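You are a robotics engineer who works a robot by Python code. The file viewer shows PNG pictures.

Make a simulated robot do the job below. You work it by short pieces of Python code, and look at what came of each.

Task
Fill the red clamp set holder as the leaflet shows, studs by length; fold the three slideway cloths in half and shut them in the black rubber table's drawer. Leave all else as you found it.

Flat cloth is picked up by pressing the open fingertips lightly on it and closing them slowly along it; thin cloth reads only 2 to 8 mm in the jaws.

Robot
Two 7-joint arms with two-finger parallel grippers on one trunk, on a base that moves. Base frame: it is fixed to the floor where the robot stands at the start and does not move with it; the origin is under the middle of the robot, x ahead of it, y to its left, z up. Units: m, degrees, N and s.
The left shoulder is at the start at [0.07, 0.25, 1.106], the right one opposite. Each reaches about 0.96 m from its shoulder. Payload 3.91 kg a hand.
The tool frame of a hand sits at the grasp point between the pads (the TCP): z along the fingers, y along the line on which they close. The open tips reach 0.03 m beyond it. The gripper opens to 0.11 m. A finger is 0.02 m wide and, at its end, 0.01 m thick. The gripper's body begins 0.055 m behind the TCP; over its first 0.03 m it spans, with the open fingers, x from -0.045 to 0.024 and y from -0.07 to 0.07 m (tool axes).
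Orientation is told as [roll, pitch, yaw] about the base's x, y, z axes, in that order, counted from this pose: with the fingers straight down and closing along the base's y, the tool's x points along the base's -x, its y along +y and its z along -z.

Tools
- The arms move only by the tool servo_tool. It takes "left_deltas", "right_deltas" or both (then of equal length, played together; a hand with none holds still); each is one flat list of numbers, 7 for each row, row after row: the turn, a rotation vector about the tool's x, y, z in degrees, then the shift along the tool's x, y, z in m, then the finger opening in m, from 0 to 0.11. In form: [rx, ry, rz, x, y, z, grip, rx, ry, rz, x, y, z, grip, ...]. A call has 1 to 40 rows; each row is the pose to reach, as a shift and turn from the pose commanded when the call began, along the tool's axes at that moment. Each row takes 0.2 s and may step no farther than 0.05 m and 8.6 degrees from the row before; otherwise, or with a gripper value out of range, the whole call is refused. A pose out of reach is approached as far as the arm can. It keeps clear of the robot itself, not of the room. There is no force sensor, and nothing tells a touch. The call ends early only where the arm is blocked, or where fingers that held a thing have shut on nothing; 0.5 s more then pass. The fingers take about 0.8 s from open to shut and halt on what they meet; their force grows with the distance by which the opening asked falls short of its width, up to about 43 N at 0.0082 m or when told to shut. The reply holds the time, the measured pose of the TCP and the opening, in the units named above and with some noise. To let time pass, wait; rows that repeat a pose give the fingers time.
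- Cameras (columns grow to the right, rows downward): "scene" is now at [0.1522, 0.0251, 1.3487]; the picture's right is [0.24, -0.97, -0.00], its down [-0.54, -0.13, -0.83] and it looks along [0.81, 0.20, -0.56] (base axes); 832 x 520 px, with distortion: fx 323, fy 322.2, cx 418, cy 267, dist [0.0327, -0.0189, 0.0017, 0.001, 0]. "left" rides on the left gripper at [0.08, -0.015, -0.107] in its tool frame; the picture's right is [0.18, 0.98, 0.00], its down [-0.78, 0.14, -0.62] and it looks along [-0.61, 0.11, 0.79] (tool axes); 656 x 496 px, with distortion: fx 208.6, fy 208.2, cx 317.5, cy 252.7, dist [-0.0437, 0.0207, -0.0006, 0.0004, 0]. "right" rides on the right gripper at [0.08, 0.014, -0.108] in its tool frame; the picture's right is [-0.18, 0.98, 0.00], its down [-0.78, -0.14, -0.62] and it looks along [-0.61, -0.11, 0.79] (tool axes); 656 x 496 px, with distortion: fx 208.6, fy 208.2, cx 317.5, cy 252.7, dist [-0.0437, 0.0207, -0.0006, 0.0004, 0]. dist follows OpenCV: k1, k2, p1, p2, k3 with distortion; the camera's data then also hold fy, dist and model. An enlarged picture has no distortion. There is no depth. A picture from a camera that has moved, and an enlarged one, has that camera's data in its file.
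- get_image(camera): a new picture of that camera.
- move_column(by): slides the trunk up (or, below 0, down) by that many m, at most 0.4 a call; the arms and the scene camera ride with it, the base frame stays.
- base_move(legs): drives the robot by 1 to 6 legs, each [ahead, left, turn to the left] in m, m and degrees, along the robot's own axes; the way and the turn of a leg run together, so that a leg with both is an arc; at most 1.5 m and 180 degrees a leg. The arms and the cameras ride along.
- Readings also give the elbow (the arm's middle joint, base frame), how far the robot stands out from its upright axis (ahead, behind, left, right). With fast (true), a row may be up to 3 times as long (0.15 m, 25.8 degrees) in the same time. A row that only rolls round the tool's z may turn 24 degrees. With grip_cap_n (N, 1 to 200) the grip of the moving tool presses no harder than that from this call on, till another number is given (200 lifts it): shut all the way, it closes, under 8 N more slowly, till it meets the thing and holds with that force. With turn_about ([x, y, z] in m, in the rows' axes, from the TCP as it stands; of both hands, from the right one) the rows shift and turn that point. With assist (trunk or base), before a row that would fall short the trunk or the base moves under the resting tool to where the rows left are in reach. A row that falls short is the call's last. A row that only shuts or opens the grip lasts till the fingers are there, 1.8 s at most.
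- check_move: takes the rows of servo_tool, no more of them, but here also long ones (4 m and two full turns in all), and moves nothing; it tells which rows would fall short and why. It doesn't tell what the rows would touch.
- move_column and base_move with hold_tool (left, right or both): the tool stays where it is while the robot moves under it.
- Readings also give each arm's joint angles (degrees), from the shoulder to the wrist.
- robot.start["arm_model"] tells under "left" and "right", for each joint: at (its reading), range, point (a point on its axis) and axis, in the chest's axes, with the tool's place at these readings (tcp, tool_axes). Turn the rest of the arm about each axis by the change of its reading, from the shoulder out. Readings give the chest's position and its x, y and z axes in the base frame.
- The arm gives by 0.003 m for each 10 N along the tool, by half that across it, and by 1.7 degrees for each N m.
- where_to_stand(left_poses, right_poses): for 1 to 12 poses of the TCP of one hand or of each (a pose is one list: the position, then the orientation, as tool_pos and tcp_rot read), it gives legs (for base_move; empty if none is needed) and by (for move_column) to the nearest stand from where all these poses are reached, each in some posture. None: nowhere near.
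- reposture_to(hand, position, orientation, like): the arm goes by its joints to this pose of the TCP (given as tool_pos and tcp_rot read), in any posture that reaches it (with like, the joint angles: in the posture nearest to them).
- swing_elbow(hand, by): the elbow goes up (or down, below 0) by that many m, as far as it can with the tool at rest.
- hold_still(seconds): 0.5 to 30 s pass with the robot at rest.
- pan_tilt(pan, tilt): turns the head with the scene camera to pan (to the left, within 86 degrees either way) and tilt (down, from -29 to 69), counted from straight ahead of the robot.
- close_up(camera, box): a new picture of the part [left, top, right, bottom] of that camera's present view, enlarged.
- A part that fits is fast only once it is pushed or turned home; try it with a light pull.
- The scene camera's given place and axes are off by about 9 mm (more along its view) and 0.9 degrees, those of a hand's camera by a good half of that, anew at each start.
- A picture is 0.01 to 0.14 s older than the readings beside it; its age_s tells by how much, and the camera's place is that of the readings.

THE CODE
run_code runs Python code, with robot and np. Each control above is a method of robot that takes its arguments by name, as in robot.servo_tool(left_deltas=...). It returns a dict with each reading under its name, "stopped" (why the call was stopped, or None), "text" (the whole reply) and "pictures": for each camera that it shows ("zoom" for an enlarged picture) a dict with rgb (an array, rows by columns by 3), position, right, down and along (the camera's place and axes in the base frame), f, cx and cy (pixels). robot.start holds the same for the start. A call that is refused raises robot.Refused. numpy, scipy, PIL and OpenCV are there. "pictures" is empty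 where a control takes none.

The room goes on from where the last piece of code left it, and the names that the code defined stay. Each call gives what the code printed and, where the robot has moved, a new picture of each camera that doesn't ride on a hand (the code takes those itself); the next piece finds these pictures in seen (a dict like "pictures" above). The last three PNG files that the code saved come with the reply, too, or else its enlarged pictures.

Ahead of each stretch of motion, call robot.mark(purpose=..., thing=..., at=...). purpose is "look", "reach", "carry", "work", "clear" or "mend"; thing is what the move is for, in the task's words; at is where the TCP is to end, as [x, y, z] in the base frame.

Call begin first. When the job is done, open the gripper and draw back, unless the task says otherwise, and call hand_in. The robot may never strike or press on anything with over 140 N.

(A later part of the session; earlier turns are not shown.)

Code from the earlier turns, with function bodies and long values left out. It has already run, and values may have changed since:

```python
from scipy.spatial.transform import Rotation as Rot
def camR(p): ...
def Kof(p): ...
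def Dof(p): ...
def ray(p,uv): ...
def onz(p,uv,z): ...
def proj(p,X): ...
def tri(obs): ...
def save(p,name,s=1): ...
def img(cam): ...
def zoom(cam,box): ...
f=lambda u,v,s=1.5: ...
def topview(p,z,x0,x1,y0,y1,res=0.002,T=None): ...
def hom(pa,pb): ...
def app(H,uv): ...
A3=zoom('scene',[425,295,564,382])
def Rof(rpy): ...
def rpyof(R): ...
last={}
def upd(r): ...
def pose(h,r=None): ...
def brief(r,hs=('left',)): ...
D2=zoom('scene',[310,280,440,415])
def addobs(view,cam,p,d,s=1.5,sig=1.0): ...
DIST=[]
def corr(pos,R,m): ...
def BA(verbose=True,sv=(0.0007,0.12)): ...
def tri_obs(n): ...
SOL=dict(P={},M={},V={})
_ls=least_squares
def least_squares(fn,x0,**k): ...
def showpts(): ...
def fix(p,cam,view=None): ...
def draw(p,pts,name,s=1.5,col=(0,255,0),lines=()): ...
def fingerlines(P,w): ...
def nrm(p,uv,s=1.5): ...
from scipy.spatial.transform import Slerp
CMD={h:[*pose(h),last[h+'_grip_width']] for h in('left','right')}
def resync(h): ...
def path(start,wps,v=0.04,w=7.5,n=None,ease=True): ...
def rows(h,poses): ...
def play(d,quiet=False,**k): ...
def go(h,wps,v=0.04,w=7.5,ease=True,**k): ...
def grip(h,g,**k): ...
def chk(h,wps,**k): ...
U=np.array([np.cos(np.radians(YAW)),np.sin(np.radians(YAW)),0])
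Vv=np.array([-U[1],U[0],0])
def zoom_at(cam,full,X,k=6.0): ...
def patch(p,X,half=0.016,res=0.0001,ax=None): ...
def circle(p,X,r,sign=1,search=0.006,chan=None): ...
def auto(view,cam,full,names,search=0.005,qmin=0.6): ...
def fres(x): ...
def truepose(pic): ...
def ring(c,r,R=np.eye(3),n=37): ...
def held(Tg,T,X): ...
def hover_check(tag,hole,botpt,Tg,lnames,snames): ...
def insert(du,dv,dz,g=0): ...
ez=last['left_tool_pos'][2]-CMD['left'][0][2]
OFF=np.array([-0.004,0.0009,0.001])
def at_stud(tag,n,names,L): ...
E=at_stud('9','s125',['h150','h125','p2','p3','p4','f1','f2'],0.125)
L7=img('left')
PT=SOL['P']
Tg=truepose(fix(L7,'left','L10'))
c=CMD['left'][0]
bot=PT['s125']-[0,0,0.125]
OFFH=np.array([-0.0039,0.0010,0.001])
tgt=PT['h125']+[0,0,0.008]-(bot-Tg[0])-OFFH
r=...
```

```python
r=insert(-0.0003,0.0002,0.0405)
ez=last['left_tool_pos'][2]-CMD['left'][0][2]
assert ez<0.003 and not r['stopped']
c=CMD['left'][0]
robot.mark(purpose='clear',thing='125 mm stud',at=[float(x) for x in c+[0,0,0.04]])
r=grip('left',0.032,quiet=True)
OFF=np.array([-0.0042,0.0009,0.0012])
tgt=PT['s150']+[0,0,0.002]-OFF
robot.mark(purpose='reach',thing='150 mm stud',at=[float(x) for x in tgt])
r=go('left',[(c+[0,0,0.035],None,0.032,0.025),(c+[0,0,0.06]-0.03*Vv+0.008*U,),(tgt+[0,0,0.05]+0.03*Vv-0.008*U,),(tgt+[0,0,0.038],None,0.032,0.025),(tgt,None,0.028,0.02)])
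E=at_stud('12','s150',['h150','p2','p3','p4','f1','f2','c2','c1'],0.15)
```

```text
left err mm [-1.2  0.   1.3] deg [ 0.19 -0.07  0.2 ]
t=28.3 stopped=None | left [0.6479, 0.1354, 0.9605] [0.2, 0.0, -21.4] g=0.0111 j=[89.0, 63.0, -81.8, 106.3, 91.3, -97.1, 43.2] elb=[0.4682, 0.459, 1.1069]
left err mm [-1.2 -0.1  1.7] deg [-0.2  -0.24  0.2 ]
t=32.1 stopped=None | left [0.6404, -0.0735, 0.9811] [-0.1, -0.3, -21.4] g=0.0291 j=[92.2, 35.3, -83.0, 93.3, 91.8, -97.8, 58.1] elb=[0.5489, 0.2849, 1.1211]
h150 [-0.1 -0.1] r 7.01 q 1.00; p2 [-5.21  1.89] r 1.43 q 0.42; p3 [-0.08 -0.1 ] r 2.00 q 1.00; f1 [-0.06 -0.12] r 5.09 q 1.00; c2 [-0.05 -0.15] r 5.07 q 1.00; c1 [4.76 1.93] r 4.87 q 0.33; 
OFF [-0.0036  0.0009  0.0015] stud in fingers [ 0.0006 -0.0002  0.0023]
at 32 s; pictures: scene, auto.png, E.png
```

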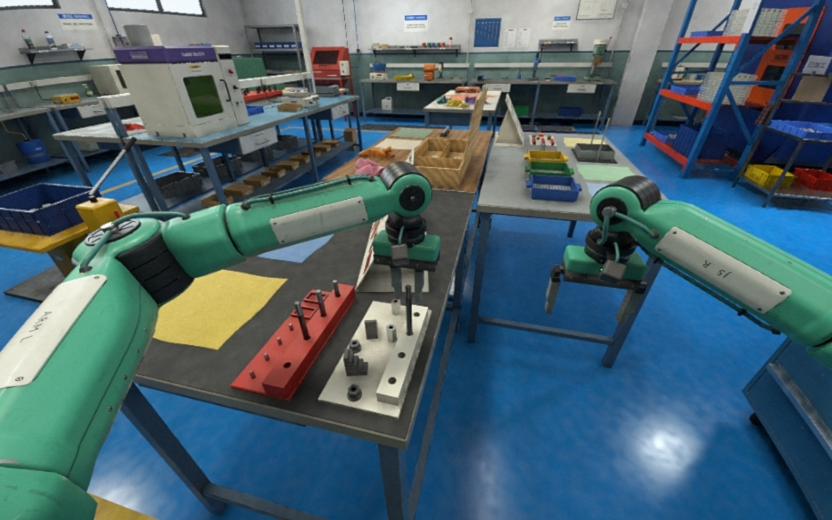

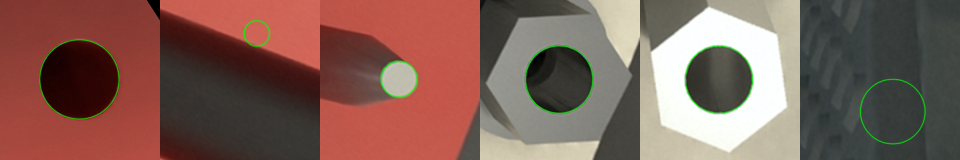

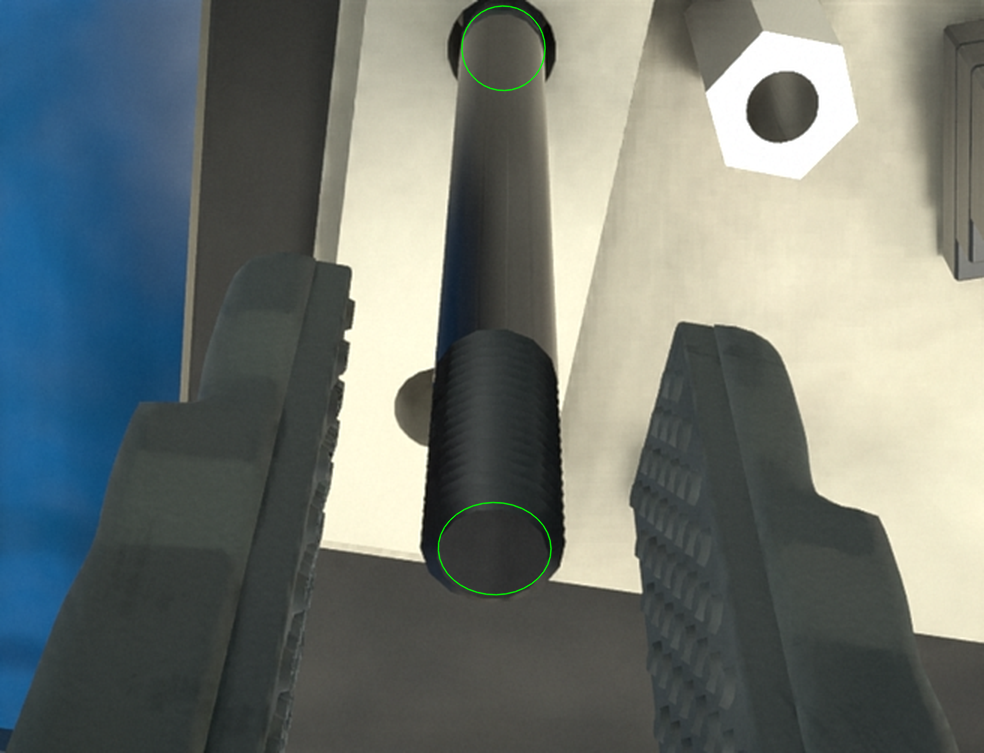

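```python
addobs('L12','left',E,dict(s150=(494,553)))
r=grip('left',0.0)
L13=img('left'); auto('L13','left',L13,['h150','p3','f1','c2']); BA(False); PT=SOL['P']
KB13=zoom_at('left',L13,PT['Bfl']+[0.005,-0.012,-0.02],k=5); save(KB13,'KB.png',1.5)
Tg=truepose(fix(L13,'left','L13')); print('stud in fingers',Tg[1].T@(PT['s150']-Tg[0]))
c=CMD['left'][0]; bot=PT['s150']-[0,0,0.150]
OFFH=np.array([-0.0036,0.0012,0.001])
tgt=PT['h150']+[0,0,0.008]-(bot-Tg[0])-OFFH
robot.mark(purpose='carry',thing='150 mm stud',at=[float(x) for x in tgt-[0,0,0.04]])
r=go('left',[(c+[0,0,0.04],None,0,0.02),(c+[0,0,0.066]+0.003*Vv,None,0,0.03),(c+[0,0,0.075]+0.03*Vv-0.025*U,),(tgt+[0,0,0.03]-0.02*Vv+0.005*U,),(tgt,None,0,0.02)])
d=hover_check('14','h150',bot,Tg,['p1','p2','p3','p4','c2','f1','f2'],['h150','p1','p2','p3','p4','c1','c2','f1','f2'])
```

```text
left err mm [-1.1 -0.3  1.8] deg [-0.2  -0.24  0.2 ]
t=32.7 stopped=None | left [0.6405, -0.0737, 0.9812] [-0.1, -0.3, -21.4] g=0.0111 j=[92.2, 35.3, -82.9, 93.3, 91.9, -97.8, 58.1] elb=[0.5489, 0.2849, 1.1211]
h150 [-0.08 -0.16] r 7.00 q 1.00; p3 [-0.08 -0.14] r 2.01 q 1.00; f1 [-0.05 -0.18] r 5.08 q 1.00; c2 [-0.03 -0.19] r 5.08 q 1.00; 
stud in fingers [ 0.0005 -0.0001  0.0022]
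left err mm [-1.   0.6  1. ] deg [-0.2  -0.24  0.2 ]
t=35.8 stopped=None | left [0.5834, 0.1613, 1.0236] [-0.1, -0.3, -21.4] g=0.0111 j=[94.5, 69.4, -77.6, 116.8, 98.7, -103.6, 48.5] elb=[0.437, 0.4929, 1.1239]
p1 [-4.22 -0.52] r 1.94 q 0.50; p2 [-0.52  0.28] r 2.03 q 1.00; p3 [-0.45  0.27] r 2.04 q 1.00; p4 [-0.44  0.23] r 2.02 q 1.00; c2 [-0.53  0.59] r 5.03 q 1.00; f1 [-0.57  0.54] r 5.08 q 1.00; f2 [-0.47  0.52] r 5.10 q 0.79; 
h150 [-0.    0.21] r 6.96 q 0.86; p1 [0.06 0.19] r 2.04 q 1.00; p2 [-1.53 -3.49] r 1.77 q 0.53; p3 [0.13 0.21] r 2.03 q 1.00; p4 [-0.06  0.18] r 2.02 q 1.00; c1 [0.07 0.19] r 4.98 q 0.97; c2 [0.02 0.2 ] r 4.99 q 1.00; f1 [0.05 0.18] r 5.02 q 1.00; f2 [-0.07  0.16] r 5.05 q 1.00; 
h150 in hand cam [-0.3496  0.3508  0.    ] 0.007032042586951153 0.6666666666666667
bottom - hole u,v,z mm [0.7  0.42 8.23] [ -0.0477  -0.3063 -21.5526] OFF [-0.0029  0.0015  0.0011]
at 36 s; pictures: scene, KB.png, auto.png, hover.png
```

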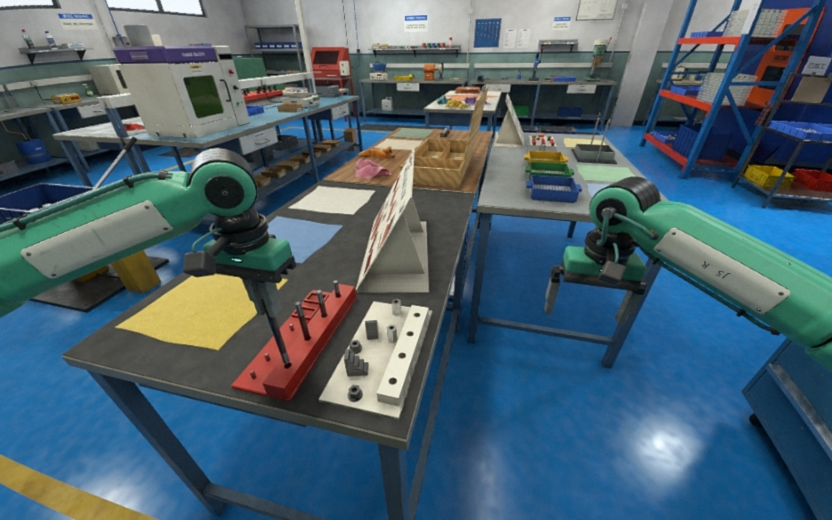

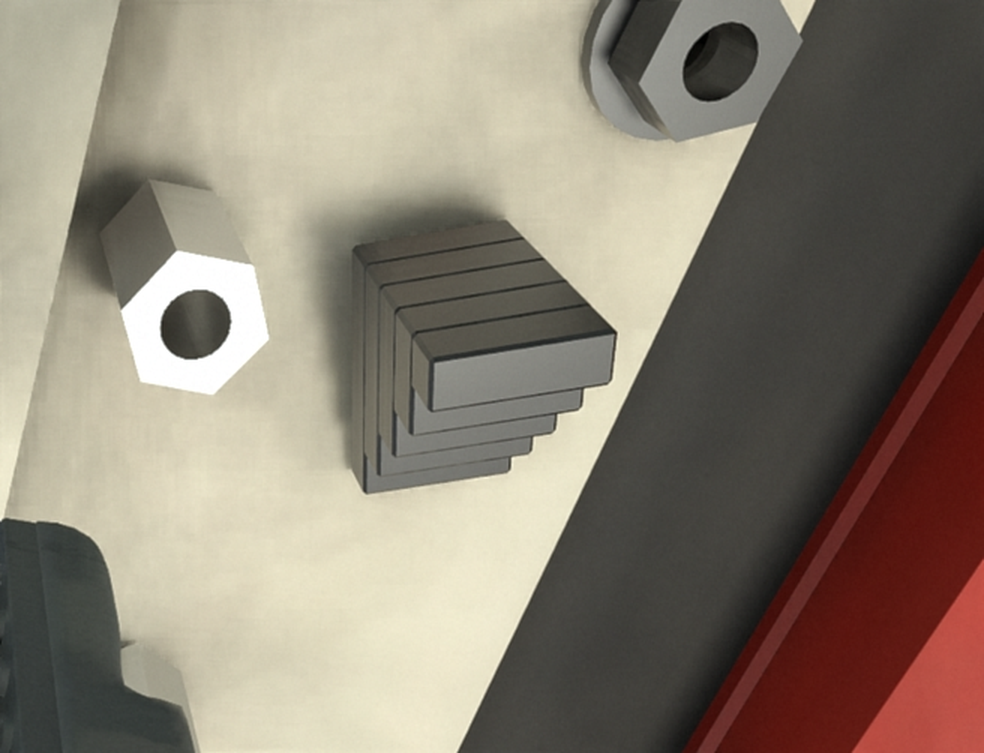

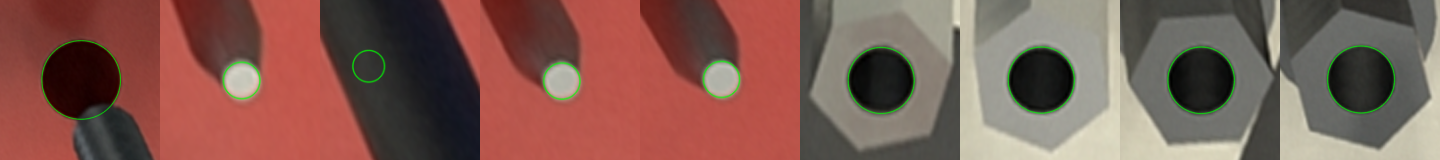

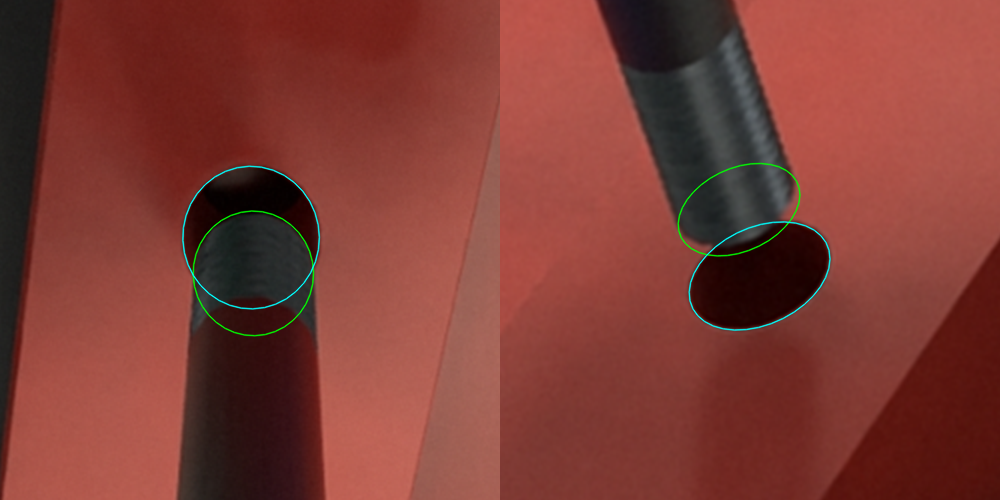

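```python
r=insert(-0.0008,-0.0005,0.0408)
L15=img('left'); auto('L15','left',L15,['p2','p3','p4','c2','f1','f2'])
addobs('L13','left',KB13,dict(Bnr=(432,359),Bnl=(616,331),Bfl=(611,384),Bfr=(432,411)),sig=2)
BA(); PT=SOL['P']
KA15=zoom_at('left',L15,PT['Afl']+[-0.012,-0.012,-0.02],k=4); save(KA15,'KA.png',1.5)
showpts()
```

```text
left err mm [-1.2 -0.3  1.2] deg [-0.2  -0.24  0.2 ]
t=37.3 stopped=None | left [0.5823, 0.1602, 0.983] [-0.1, -0.3, -21.4] g=0.0111 j=[90.2, 70.4, -79.2, 118.5, 95.1, -99.3, 48.4] elb=[0.4329, 0.497, 1.112]
p2 [-0.45  0.03] r 2.03 q 1.00; p3 [-0.33  0.08] r 2.02 q 1.00; p4 [-0.32  0.09] r 2.03 q 1.00; c2 [-0.36  0.38] r 5.02 q 1.00; f1 [-0.33  0.29] r 5.07 q 1.00; f2 [-0.22  0.28] r 5.09 q 0.82; 
rms 0.6076351675138119 worst [('S1', 'k1nb', np.float64(3.8)), ('S1', 'k2ff', np.float64(3.6)), ('S4', 'k1fb', np.float64(2.9)), ('S1', 'k2nb', np.float64(2.4)), ('S0', 'k1nb', np.float64(2.2)), ('S0', 'k2nb', np.float64(2.0)), ('S1', 'k1ff', np.float64(1.5)), ('R0', 'Bfl', np.float64(1.3))]
scene [-2.166  -0.9572 -0.2247] [ 0.0475 -0.0692  0.3961]
left [2.2039 1.0105 6.9398] [-0.1129 -0.0776  0.1148]
right [-0.6239  1.9768 -1.3805] [-0.0094  0.2611 -0.0655]
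  S0 [-0.46  0.25 -0.17] [ 0.01 -0.01  0.04]
  R0 [-0.03  0.1  -0.07] [-0.    0.03 -0.01]
  L0 [0.2  0.05 0.15] [-0.01  0.04 -0.05]
  L1 [0.02 0.15 0.05] [ 0.02  0.01 -0.03]
  S1 [ 0.12 -0.19  0.01] [-0.01 -0.01 -0.02]
  L2 [ 0.01  0.07 -0.05] [-0.01 -0.01  0.01]
  L3 [-0.07 -0.14 -0.1 ] [ 0.02 -0.01  0.02]
  L4 [ 0.2  -0.31  0.22] [ 0.03 -0.05  0.  ]
  S4 [0.15 0.01 0.09] [ 0. -0.  0.]
  L6 [-0.   -0.24  0.04] [ 0.01 -0.    0.01]
  L7 [ 0.01 -0.23  0.11] [ 0.02 -0.    0.01]
  L8 [-0.07 -0.12  0.  ] [ 0.01 -0.01  0.01]
  S8 [ 0.07 -0.02 -0.02] [ 0.    0.01 -0.  ]
  L9 [-0.14  0.29 -0.13] [-0.01  0.02 -0.  ]
  L10 [-0.08  0.17 -0.08] [-0.02  0.01 -0.  ]
  L11 [-0.01  0.11 -0.06] [-0.02 -0.    0.02]
  S11 [ 0.02 -0.03  0.05] [-0.    0.01 -0.  ]
  L12 [ 0.07 -0.19  0.08] [-0.02  0.02  0.02]
  L13 [ 0.15 -0.01  0.05] [0.01 0.   0.01]
  L14 [-0.12  0.23 -0.  ] [-0.03 -0.01 -0.02]
  S14 [ 0.03 -0.03  0.04] [-0.    0.01 -0.  ]
  L15 [-0.05  0.21 -0.07] [-0.02 -0.    0.  ]
Abl [0.5672 0.0568 0.8287]; Abr [0.5646 0.0171 0.8287]; Afl [0.5903 0.0554 0.8789]; Afr [0.5902 0.0482 0.8789]; Anl [0.5665 0.0568 0.8789]; Anr [0.5661 0.0495 0.8789]; Bbl [0.6577 0.0194 0.8287]; Bbr [ 0.6572 -0.0051  0.8287]; Bfl [0.6636 0.0195 0.8789]; Bfr [ 0.6626 -0.0051  0.879 ]; Bnl [0.6565 0.0193 0.8786]; Bnr [ 0.6556 -0.0051  0.8789]; bfb [0.8088 0.0476 0.8632]; bff [0.8252 0.0881 0.8632]; bnb [0.5308 0.1583 0.8632]; bnf [0.5467 0.1988 0.863 ]; c1 [ 0.7332 -0.051   0.8656]; c2 [ 0.6494 -0.0349  0.8655]; f1 [0.6339 0.043  0.8464]; f2 [0.5234 0.0403 0.8463]; h100 [0.7104 0.1104 0.8633]; h125 [0.6454 0.1363 0.8632]; h150 [0.5804 0.1621 0.8632]; h75 [0.7755 0.0845 0.8633]; k1fb [0.8144 0.1192 0.8398]; k1ff [0.8296 0.1578 0.8397]; k1nb [0.7896 0.1295 0.8397]; k1nf [0.8049 0.1681 0.8396]; k2fb [0.7634 0.1397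 0.8398]; k2ff [0.7787 0.1784 0.8396]; k2nb [0.7386 0.1498 0.8398]; k2nf [0.7539 0.1883 0.8398]; p1 [0.7077 0.1845 0.8484]; p2 [0.6677 0.2004 0.8484]; p3 [0.6278 0.2163 0.8484]; p4 [0.5879 0.2322 0.8483]; s100 [ 0.6937 -0.0946  0.9289]; s125 [ 0.5261 -0.0291  0.9539]; s150 [ 0.6378 -0.0725  0.9785]; s75 [ 0.5819 -0.0509  0.9039]; tff [0.7857 0.0035 0.8286]; tnf [0.5253 0.1049 0.8286]; yc [0.6839 0.3352 0.8178]; 
h150 h125 69.97 -21.69; h125 h100 69.94 -21.71; h100 h75 70.03 -21.73; p1 p2 43.04 158.32; p2 p3 42.95 158.28; p3 p4 42.95 158.25; k1ff k1fb 41.51 -111.54; k1nb k1fb 26.79 -22.48; k2nf k2nb 41.5 -111.73; k2nf k2ff 26.67 -21.86; Abl Abr 39.76 -93.79; Bbl Bbr 24.46 -91.23; Bfl Bfr 24.59 -92.4; bnf bnb 43.55 -111.3; bnb bfb 299.14 -21.71;
at 37 s; pictures: scene, auto.png, KA.png
```

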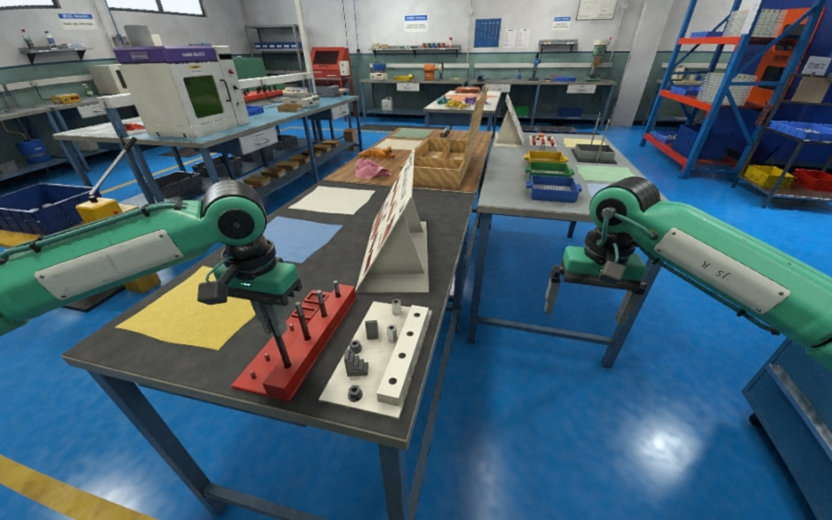

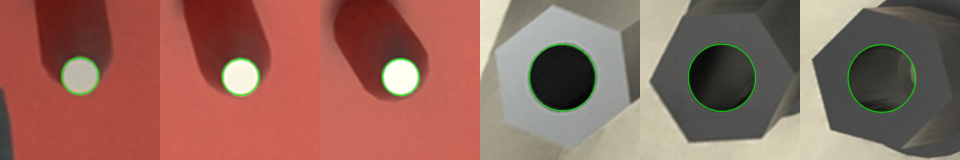

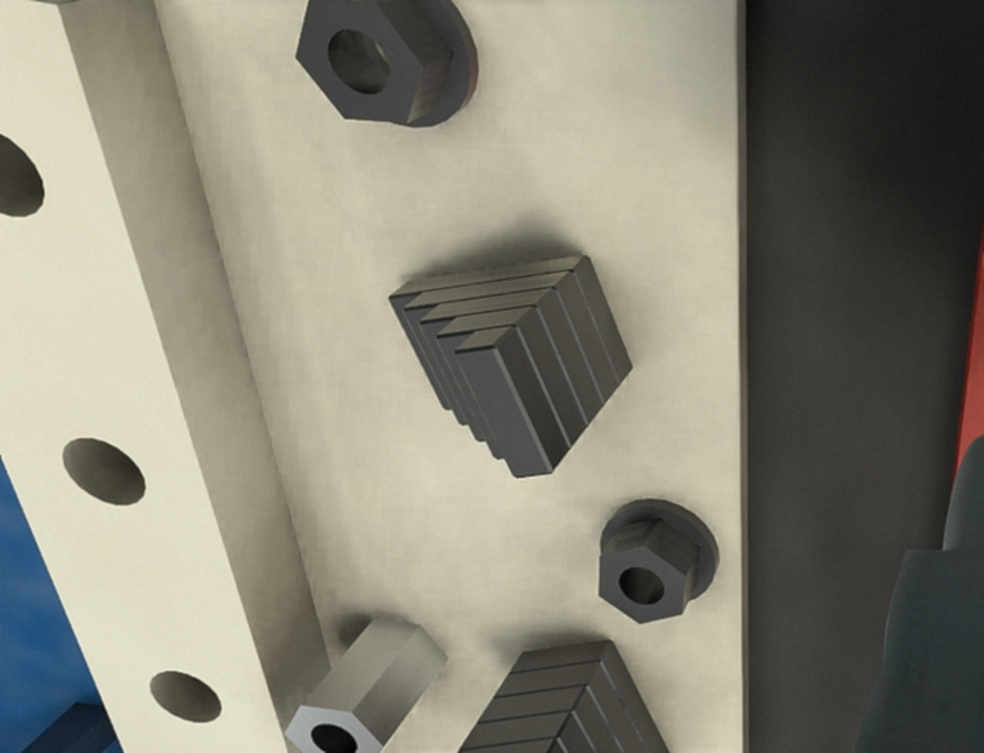

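```python
addobs('L15','left',KA15,dict(Anl=(496,346),Anr=(456,351),Afl=(552,472),Afr=(515,477),Abl=(586,255)),sig=1.5)
BA(False); PT=SOL['P']; ZP=np.mean([PT[n][2] for n in('Abl','Abr','Bbl','Bbr')]); print(ZP)
def Rz(a): return Rot.from_euler('z',a,degrees=True).as_matrix()
def fitblock(obs,x0):
    def res(x):
        return np.concatenate([proj(p,np.r_[x[:2],ZP]+Rz(x[2])@np.array(m))[0]-f(*uv) for p,uv,m in obs])
    s=_ls(res,x0,x_scale=[.001,.001,1],loss='soft_l1'); print(s.x,np.round(s.fun,1)); return s.x
e=0.0003; hw=0.0125-e
kb=fix(KB13,'left','L13'); a3=fix(A3,'scene','S0'); d2=fix(D2,'scene','S1'); ka=fix(KA15,'left','L15')
BB=fitblock([(kb,(432,359),(-.02+e,-hw,.05)),(kb,(616,331),(-.02+e,hw,.05)),(kb,(611,384),(-.012-e,hw,.05)),(kb,(432,411),(-.012-e,-hw,.05)),(kb,(367,493),(.02-e,-hw,.01)),(kb,(510,471),(.02-e,hw,.01)),(kb,(381,476),(.012-e,-hw,.02)),(kb,(532,452),(.012-e,hw,.02)),
  (a3,(497,412),(-.02+e,hw,0)),(a3,(600,431),(-.02+e,-hw,0)),(d2,(575,344),(-.02+e,hw,0)),(d2,(641,339),(-.02+e,-hw,0))],[0.677,0.007,-2])
BA_=fitblock([(ka,(496,346),(-.02+e,-hw,.05)),(ka,(456,351),(-.012-e,-hw,.05)),(ka,(552,472),(-.02+e,hw,.05)),(ka,(515,477),(-.012-e,hw,.05)),(ka,(586,255),(-.02+e,-hw,0)),(ka,(632,366),(-.02+e,hw,0)),(ka,(389,298),(.02-e,-hw,.01)),
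  (a3,(288,684),(-.02+e,-hw,0)),(a3,(470,730),(.02-e,-hw,0)),(d2,(462,555),(-.02+e,-hw,0)),(d2,(582,547),(.02-e,-hw,0))],[0.578,0.036,-94])
YAW=-21.7; U=Rz(YAW)[:,0]; Vv=Rz(YAW)[:,1]
def pocket(k): return np.mean([PT[k+s_] for s_ in('ff','fb','nb','nf')],axis=0)
print(pocket('k1'),pocket('k2'))
gB=np.r_[BB[:2],ZP]+Rz(BB[2])@[-0.009,0,0.049]; gA=np.r_[BA_[:2],ZP]+Rz(BA_[2])@[-0.009,0,0.049]
pB=pocket('k2')-0.009*Vv+[0,0,0.041]; pA=pocket('k1')-0.009*Vv+[0,0,0.041]
def chk_long(h,wps):
    ps=[(np.array(p,float),Rof(R) if np.ndim(R)==1 else R,0.03) for p,R in wps]
    print(robot.check_move(**{h+'_deltas':rows(h,ps)})['text'])
up=np.array([0,0,0.12])
chk_long('left',[(gB+up,[0,0,BB[2]]),(gB,[0,0,BB[2]]),(pB+up,[0,0,68.3]),(pB,[0,0,68.3]),(pB+up,[0,0,68.3]),(gA+up,[0,0,BA_[2]+180]),(gA,[0,0,BA_[2]+180]),(gA+up,[0,0,BA_[2]+180]),(pA+up,[0,0,-10]),(pA+up,[0,0,-111.7]),(pA,[0,0,-111.7])])
```

```text
0.8294205566410041
[ 0.6756  0.0067 -1.5096] [ 0.3  1.1  0.8 -0.3  0.4 -0.6 -0.8  0.5 -0.6  0.5  0.5  0.2 -0.8  0.2  0.1  0.5 -0.7  2.1 -0.6  2.6  0.8  1.3  0.4  1.1]
[  0.5773   0.0367 -92.9539] [-2.2  0.4 -2.2  1.   0.1  0.5 -0.4  0.7  1.9 -0.8  1.3  0.4 -1.2  0.3 -1.2  1.5 -1.6 -0.6 -0.   1.4 -0.5  1.3]
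[0.8099 0.1437 0.8398] [0.7589 0.1641 0.8398]
every row is in reach
at 37 s; pictures: scene
```

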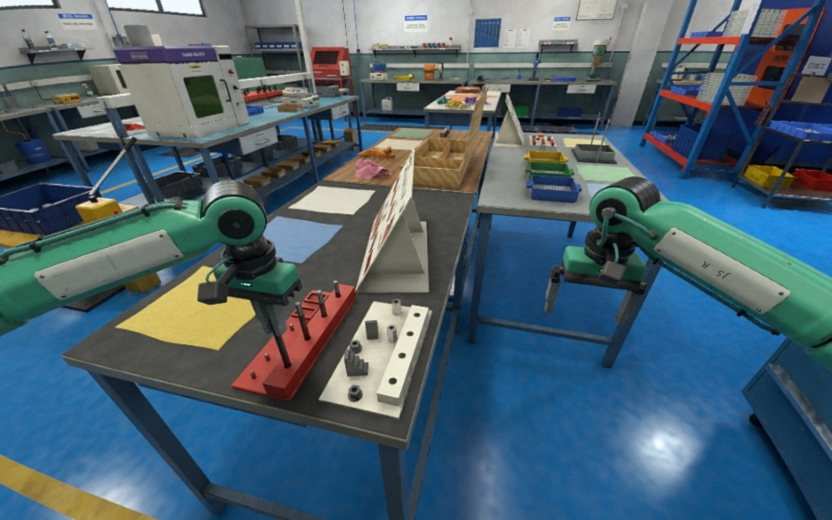

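```python
DIST[:]=[('h150','h75',0.21),('p1','p4',0.129)]
c=CMD['left'][0]
robot.mark(purpose='clear',thing='150 mm stud',at=[float(x) for x in c+[0,0,0.04]])
r=grip('left',0.034,quiet=True)
OFF=np.array([-0.0042,0.0009,0.0014])
tgt=gB-OFF
robot.mark(purpose='reach',thing='step block',at=[float(x) for x in tgt])
r=go('left',[(c+[0,0,0.032],None,0.034,0.025),(c+[0.012,-0.03,0.045],[0,0,-18]),(tgt+[-0.01,0.02,0.085],[0,0,-3],0.036),(tgt+[0,0,0.04],[0,0,BB[2]],0.036,0.03),(tgt,None,0.036,0.02)])
L16=img('left'); E=zoom('left',[240,160,400,281])
auto('L16','left',L16,['f1','c2','p3','p4','p2']); BA(False); T=truepose(fix(L16,'left','L16')); print('OFF',T[0]-CMD['left'][0],'grasp pt in fingers',T[1].T@(gB-T[0]),rpyof(T[1]))
def blocklines(c,R):
    prof=[(-.02,0),(.02,0)]
    for i in range(5): prof+=[(.02-.008*i,.01*(i+1)),(.012-.008*i,.01*(i+1))]
    prof+=[(-.02,0)]
    out=[np.array([(a,s_*.0125,z) for a,z in prof]) for s_ in(-1,1)]+[np.array([(a,-.0125,z),(a,.0125,z)]) for a,z in [(-.02,0),(.02,0),(-.02,.05),(-.012,.05)]]
    return [c+l@R.T for l in out]
draw(fix(E,'left','L16'),[],'E.png',lines=blocklines(np.r_[BB[:2],ZP],Rz(BB[2])))
```

```text
left err mm [-0.7 -0.7  1.2] deg [ 0.    0.1  -0.09]
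t=40.7 stopped=None | left [0.6701, 0.0053, 0.8782] [0.0, 0.1, -1.6] g=0.0342 j=[83.5, 45.0, -85.9, 95.2, 85.3, -89.7, 69.8] elb=[0.5291, 0.3511, 1.0741]
f1 [-0.01 -0.86] r 5.12 q 0.79; c2 [ 0.03 -0.87] r 5.11 q 1.00; p3 [-0.11 -0.88] r 2.00 q 1.00; p2 [-2.99 -0.95] r 1.98 q 0.47; 
OFF [-0.0023  0.0003  0.0009] grasp pt in fingers [ 0.0019  0.0005 -0.0005] [ 0.069   0.0868 -1.7244]
at 41 s; pictures: scene, auto.png, E.png
```

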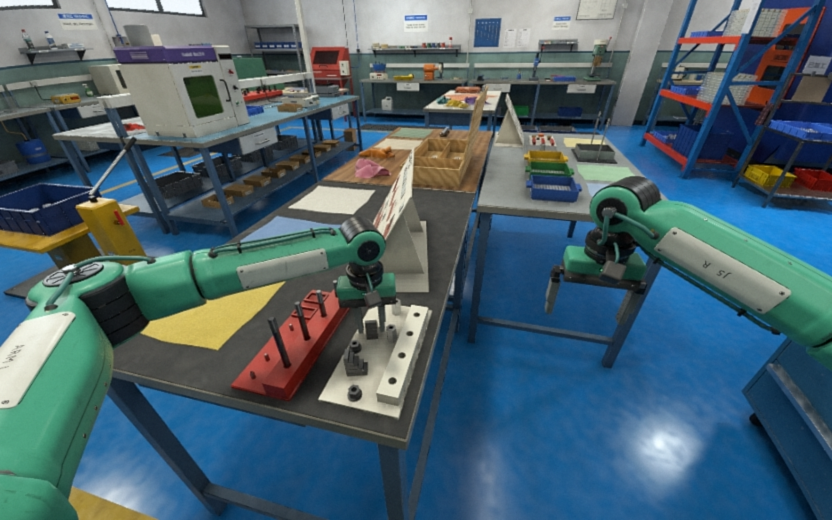

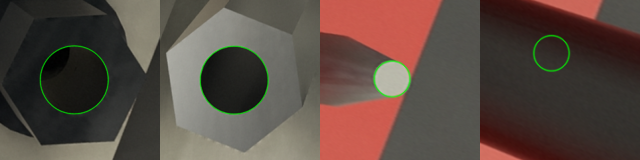

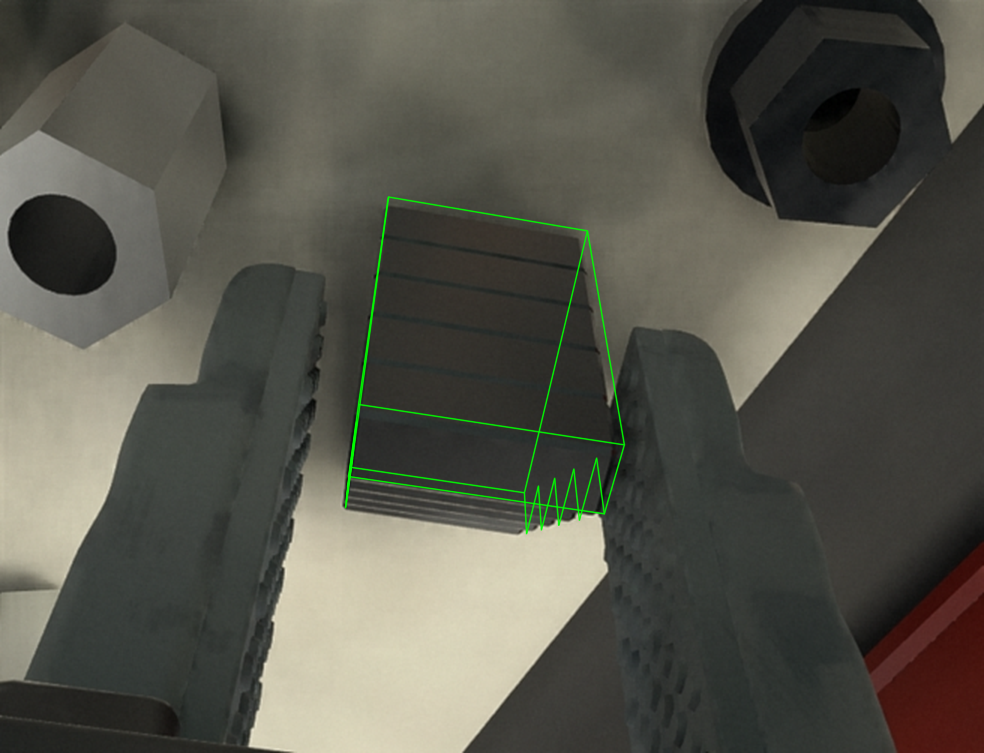

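```python
r=grip('left',0.0)
L17=img('left'); E17=zoom('left',[265,180,375,263]); save(E17,'E.png',1.5)
auto('L17','left',L17,['f1','c2','p3']); BA(); ZP=np.mean([PT[n][2] for n in('Abl','Abr','Bbl','Bbr')]); print(ZP,PT['h75'],PT['h150'],pocket('k2'),PT['Bnl'])
```

```text
left err mm [-0.5 -0.6  1.1] deg [ 0.01  0.2  -0.09]
t=41.3 stopped=None | left [0.6703, 0.0054, 0.8781] [0.0, 0.2, -1.6] g=0.0249 j=[83.4, 45.0, -85.9, 95.2, 85.3, -89.7, 69.7] elb=[0.5291, 0.3511, 1.0741]
f1 [-0.05 -0.42] r 5.13 q 0.76; c2 [ 0.03 -0.49] r 5.11 q 1.00; p3 [-0.13 -0.41] r 2.01 q 1.00; 
rms 0.6112742503707296 worst [('S1', 'k1nb', np.float64(3.9)), ('S1', 'k2ff', np.float64(3.6)), ('S4', 'k1fb', np.float64(2.9)), ('S1', 'k2nb', np.float64(2.4)), ('S0', 'k1nb', np.float64(2.2)), ('S0', 'k2nb', np.float64(2.0)), ('S1', 'k1ff', np.float64(1.5)), ('R0', 'Bfl', np.float64(1.3))]
scene [-2.2736 -1.1775  0.7215] [ 0.079  -0.0415  0.3846]
left [2.2702 1.8656 7.9584] [-0.1395 -0.1024  0.1196]
right [-0.6779  2.821  -0.5366] [-0.0358  0.235  -0.0628]
  S0 [-0.34  0.31 -0.2 ] [0.   0.01 0.03]
  R0 [-0.04  0.13 -0.03] [-0.    0.03 -0.01]
  L0 [-0.01 -0.02  0.2 ] [-0.01  0.01 -0.05]
  L1 [0.02 0.16 0.07] [ 0.02  0.01 -0.03]
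  S1 [ 0.07 -0.16 -0.02] [-0.01 -0.01 -0.01]
  L2 [-0.04  0.04 -0.08] [-0.01 -0.01  0.01]
  L3 [-0.13 -0.15 -0.12] [ 0.02 -0.01  0.02]
  L4 [ 0.17 -0.25  0.21] [ 0.02 -0.05  0.  ]
  S4 [ 0.13 -0.02  0.11] [ 0.   -0.01  0.  ]
  L6 [-0.08 -0.2  -0.  ] [ 0.01 -0.    0.  ]
  L7 [-0.06 -0.18  0.06] [ 0.02 -0.01  0.01]
  L8 [-0.08 -0.08 -0.  ] [ 0.01 -0.01  0.01]
  S8 [ 0.06 -0.04 -0.  ] [ 0.  0. -0.]
  L9 [-0.17  0.2  -0.14] [-0.01  0.02 -0.  ]
  L10 [-0.11  0.14 -0.1 ] [-0.02  0.01 -0.01]
  L11 [ 0.01  0.13 -0.06] [-0.02 -0.    0.01]
  S11 [ 0.01 -0.05  0.07] [-0.  0.  0.]
  L12 [ 0.01 -0.19  0.04] [-0.02  0.02  0.02]
  L13 [0.1  0.   0.01] [0.01 0.   0.  ]
  L14 [-0.09  0.21 -0.01] [-0.03 -0.   -0.02]
  S14 [ 0.02 -0.05  0.05] [-0.  0. -0.]
  L15 [-0.06  0.3  -0.06] [-0.    0.01 -0.01]
  L16 [ 0.37 -0.01  0.07] [ 0.   -0.    0.02]
  L17 [ 0.28 -0.01  0.14] [-0.    0.01  0.03]
0.8290910007222765 [0.7769 0.0841 0.863 ] [0.5818 0.1619 0.8628] [0.7601 0.1637 0.8394] [0.6579 0.019  0.8783]
at 41 s; pictures: scene, E.png, auto.png
```

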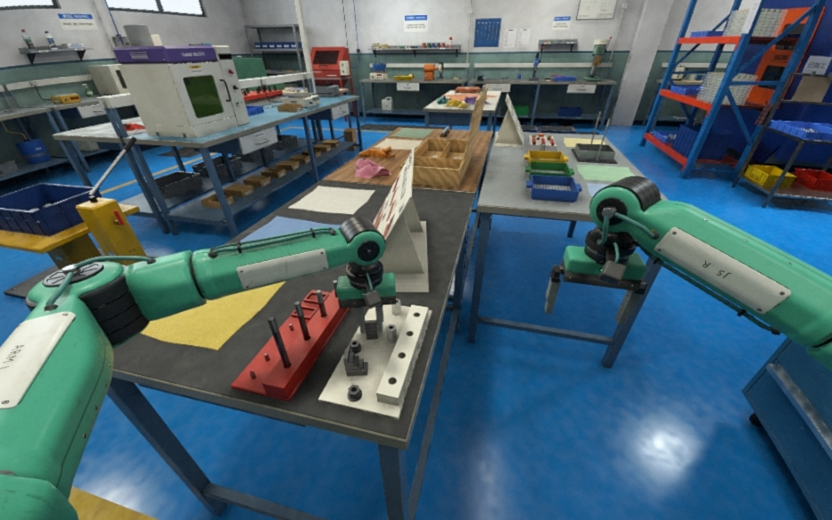

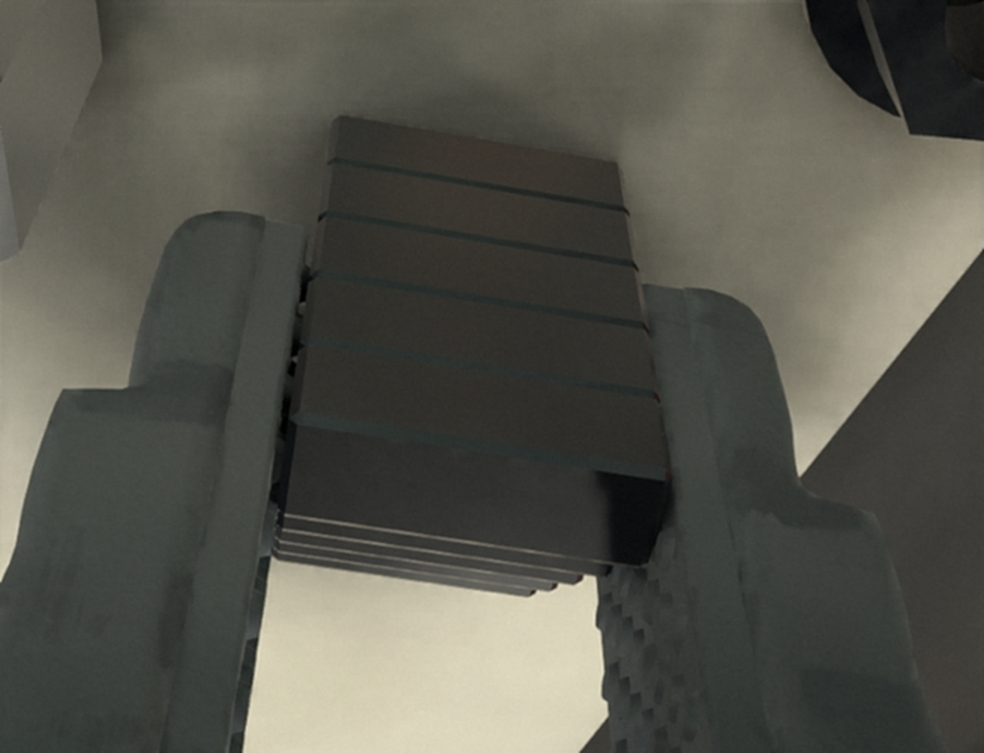

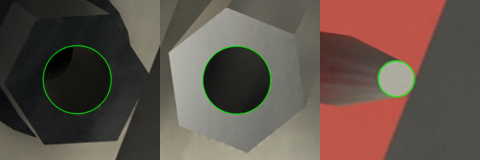

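```python
e17=fix(E17,'left','L17'); ZP=PT['c2'][2]-0.036-0.0003; print(ZP)
BB=fitblock([(e17,(338,115),(-.02,-hw,0.0004)),(e17,(617,162),(-.02,hw,0.0004)),(e17,(328,161),(-.02+e,-.0125,.01)),(e17,(629,211),(-.02+e,.0125,.01)),(e17,(293,420),(-.02+e,-hw,.05-e)),(e17,(668,480),(-.02+e,hw,.05-e)),(e17,(274,556),(.02,-hw,.01-e)),(e17,(533,597),(.02,hw,.01-e))],BB)
Tg=truepose(fix(L17,'left','L17')); print(rpyof(Tg[1]))
bF=Tg[1].T@(np.r_[BB[:2],ZP]-Tg[0]); RF=Tg[1].T@Rz(BB[2]); print('block in fingers',bF,'OFF',Tg[0]-CMD['left'][0])
Rt=Rof([0,0,68.3+(CMD['left'][1] is not None)*(rpyof(CMD['left'][1])[2]-BB[2])])
OFF=np.array([-0.002,0.0003,0.001])
tgt=pocket('k2')+[0,0,0.007]-Rt@bF-OFF; c=CMD['left'][0]; print(tgt,rpyof(Rt))
robot.mark(purpose='carry',thing='step block',at=[float(x) for x in tgt-[0,0,0.015]])
zc=0.997
r=go('left',[(c+[0,0,0.03],None,0,0.025),(np.r_[c[:2]+[0.012,0.015],0.965],[0,0,8]),(np.r_[c[:2]+[0.035,0.05],zc],[0,0,25]),(np.r_[tgt[:2]-[0.006,0.012],zc],[0,0,60]),(np.r_[tgt[:2],0.96],Rt,0,0.035),(tgt+[0,0,0.02],None,0,0.035),(tgt,None,0,0.018)])
L18=img('left'); S18=img('scene'); save(L18,'L.png',1.5)
E18=zoom('left',[255,160,385,258]); save(E18,'E.png',1.5)
G18=zoom_at('scene',S18,pocket('k2')+[0,0,0.02]); save(G18,'G.png',1.5)
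```

```text
0.8289262864429078
[ 0.677   0.0062 -1.5898] [-0.7 -0.8  2.   0.1 -1.3  1.1  0.9  1.8 -0.2 -1.8  0.2 -3.6  0.5  3.6 -0.9  0.9]
[ 0.0634  0.1286 -1.7282]
block in fingers [-0.0082  0.      0.0488] OFF [-0.0019  0.0003  0.0007]
[0.7592 0.1558 0.8942] [ 0.      0.     68.3802]
Traceback (most recent call last):
  File "code32", line 11, in <module>
    r=go('left',[(c+[0,0,0.03],None,0,0.025),(np.r_[c[:2]+[0.012,0.015],0.965],[0,0,8]),(np.r_[c[:2]+[0.035,0.05],zc],[0,0,25]),(np.r_[tgt[:2]-[0.006,0.012],zc],[0,0,60]),(np.r_[tgt[:2],0.96],Rt,0,0.035),(tgt+[0,0,0.02],None,0,0.035),(tgt,None,0,0.018)])
  File "code16", line 37, in go
    def go(h,wps,v=0.04,w=7.5,ease=True,**k): return play({h:path(CMD[h],wps,v,w,ease=ease)},**k)
                                                     ~~~~^^^^^^^^^^^^^^^^^^^^^^^^^^^^^^^^^^^^^^^^
  File "code16", line 28, in play
    r=upd(robot.servo_tool(**{h+'_deltas':rows(h,ps) for h,ps in d.items()},**k))
          ~~~~~~~~~~~~~~~~^^^^^^^^^^^^^^^^^^^^^^^^^^^^^^^^^^^^^^^^^^^^^^^^^^^^^^
Refused: row 4 steps farther than a row can; nothing moved
at 41 s; pictures: scene
```

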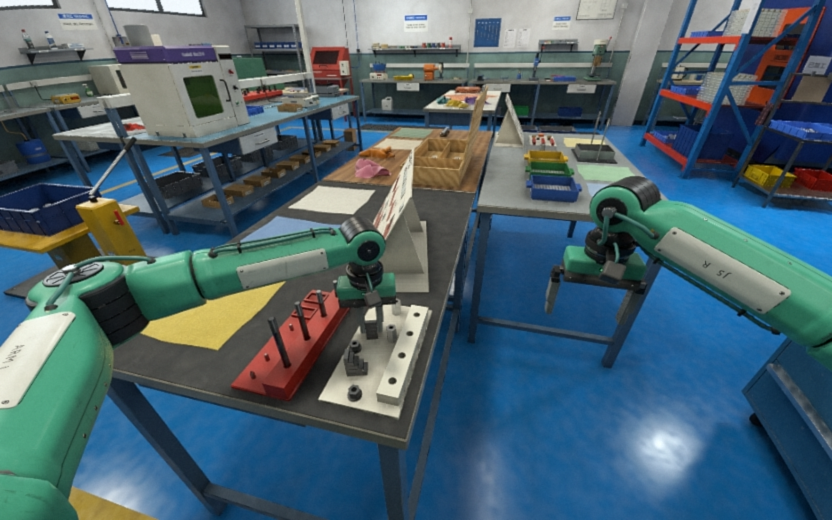

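```python
def path(start,wps,v=0.04,w=8.2,n=None,ease=True):
    Ps=[start[0]]; Rs=[start[1]]; Gs=[start[2]]; T=[0.]
    for wp in wps:
        p=np.array(wp[0],float) if wp[0] is not None else Ps[-1]; R=wp[1] if len(wp)>1 and wp[1] is not None else Rs[-1]
        if np.ndim(R)==1: R=Rof(R)
        g=wp[2] if len(wp)>2 and wp[2] is not None else Gs[-1]; vv=wp[3] if len(wp)>3 else v
        a=np.linalg.norm(np.degrees(Rot.from_matrix(Rs[-1].T@R).as_rotvec()))
        T.append(T[-1]+max(np.linalg.norm(p-Ps[-1])/vv,a/w,1e-3)); Ps.append(p); Rs.append(R); Gs.append(g)
    T=np.array(T); tot=T[-1]
    if n is None: n=int(np.ceil(tot+(1.0 if ease and tot>1.5 else 0)))
    st=np.ones(n)
    if ease and n>=3: st[0]=0.55; st[-1]=0.45
    ts=np.minimum(np.cumsum(st)/st.sum()*tot,tot); ts[-1]=tot
    sl=Slerp(T,Rot.from_matrix(Rs)); Ps=np.array(Ps)
    return [(np.array([np.interp(t,T,Ps[:,k]) for k in range(3)]),sl(t).as_matrix(),float(np.interp(t,T,Gs))) for t in ts]
def go(h,wps,v=0.04,w=8.2,ease=True,**k): return play({h:path(CMD[h],wps,v,w,ease=ease)},**k)
r=go('left',[(c+[0,0,0.03],None,0,0.025),(np.r_[c[:2]+[0.012,0.015],0.965],[0,0,12]),(np.r_[c[:2]+[0.035,0.05],zc],[0,0,26]),(np.r_[tgt[:2]-[0.006,0.012],zc],[0,0,58]),(np.r_[tgt[:2],0.96],Rt,0,0.035),(tgt+[0,0,0.02],None,0,0.035),(tgt,None,0,0.018)])
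L18=img('left'); S18=img('scene'); save(L18,'L.png',1.5)
E18=zoom('left',[255,160,385,258]); save(E18,'E.png',1.5)
G18=zoom_at('scene',S18,pocket('k2')+[0,0,0.02]); save(G18,'G.png',1.5)
```

```text
left err mm [-0.7 -0.3  0.8] deg [-0.19  0.07  0.02]
t=44.5 stopped=None | left [0.7585, 0.1555, 0.895] [0.0, 0.2, 68.4] g=0.0249 j=[85.3, 56.4, -85.5, 83.8, 87.4, -90.0, 117.0] elb=[0.4939, 0.422, 1.088]
at 45 s; pictures: scene, L.png, E.png, G.png
```

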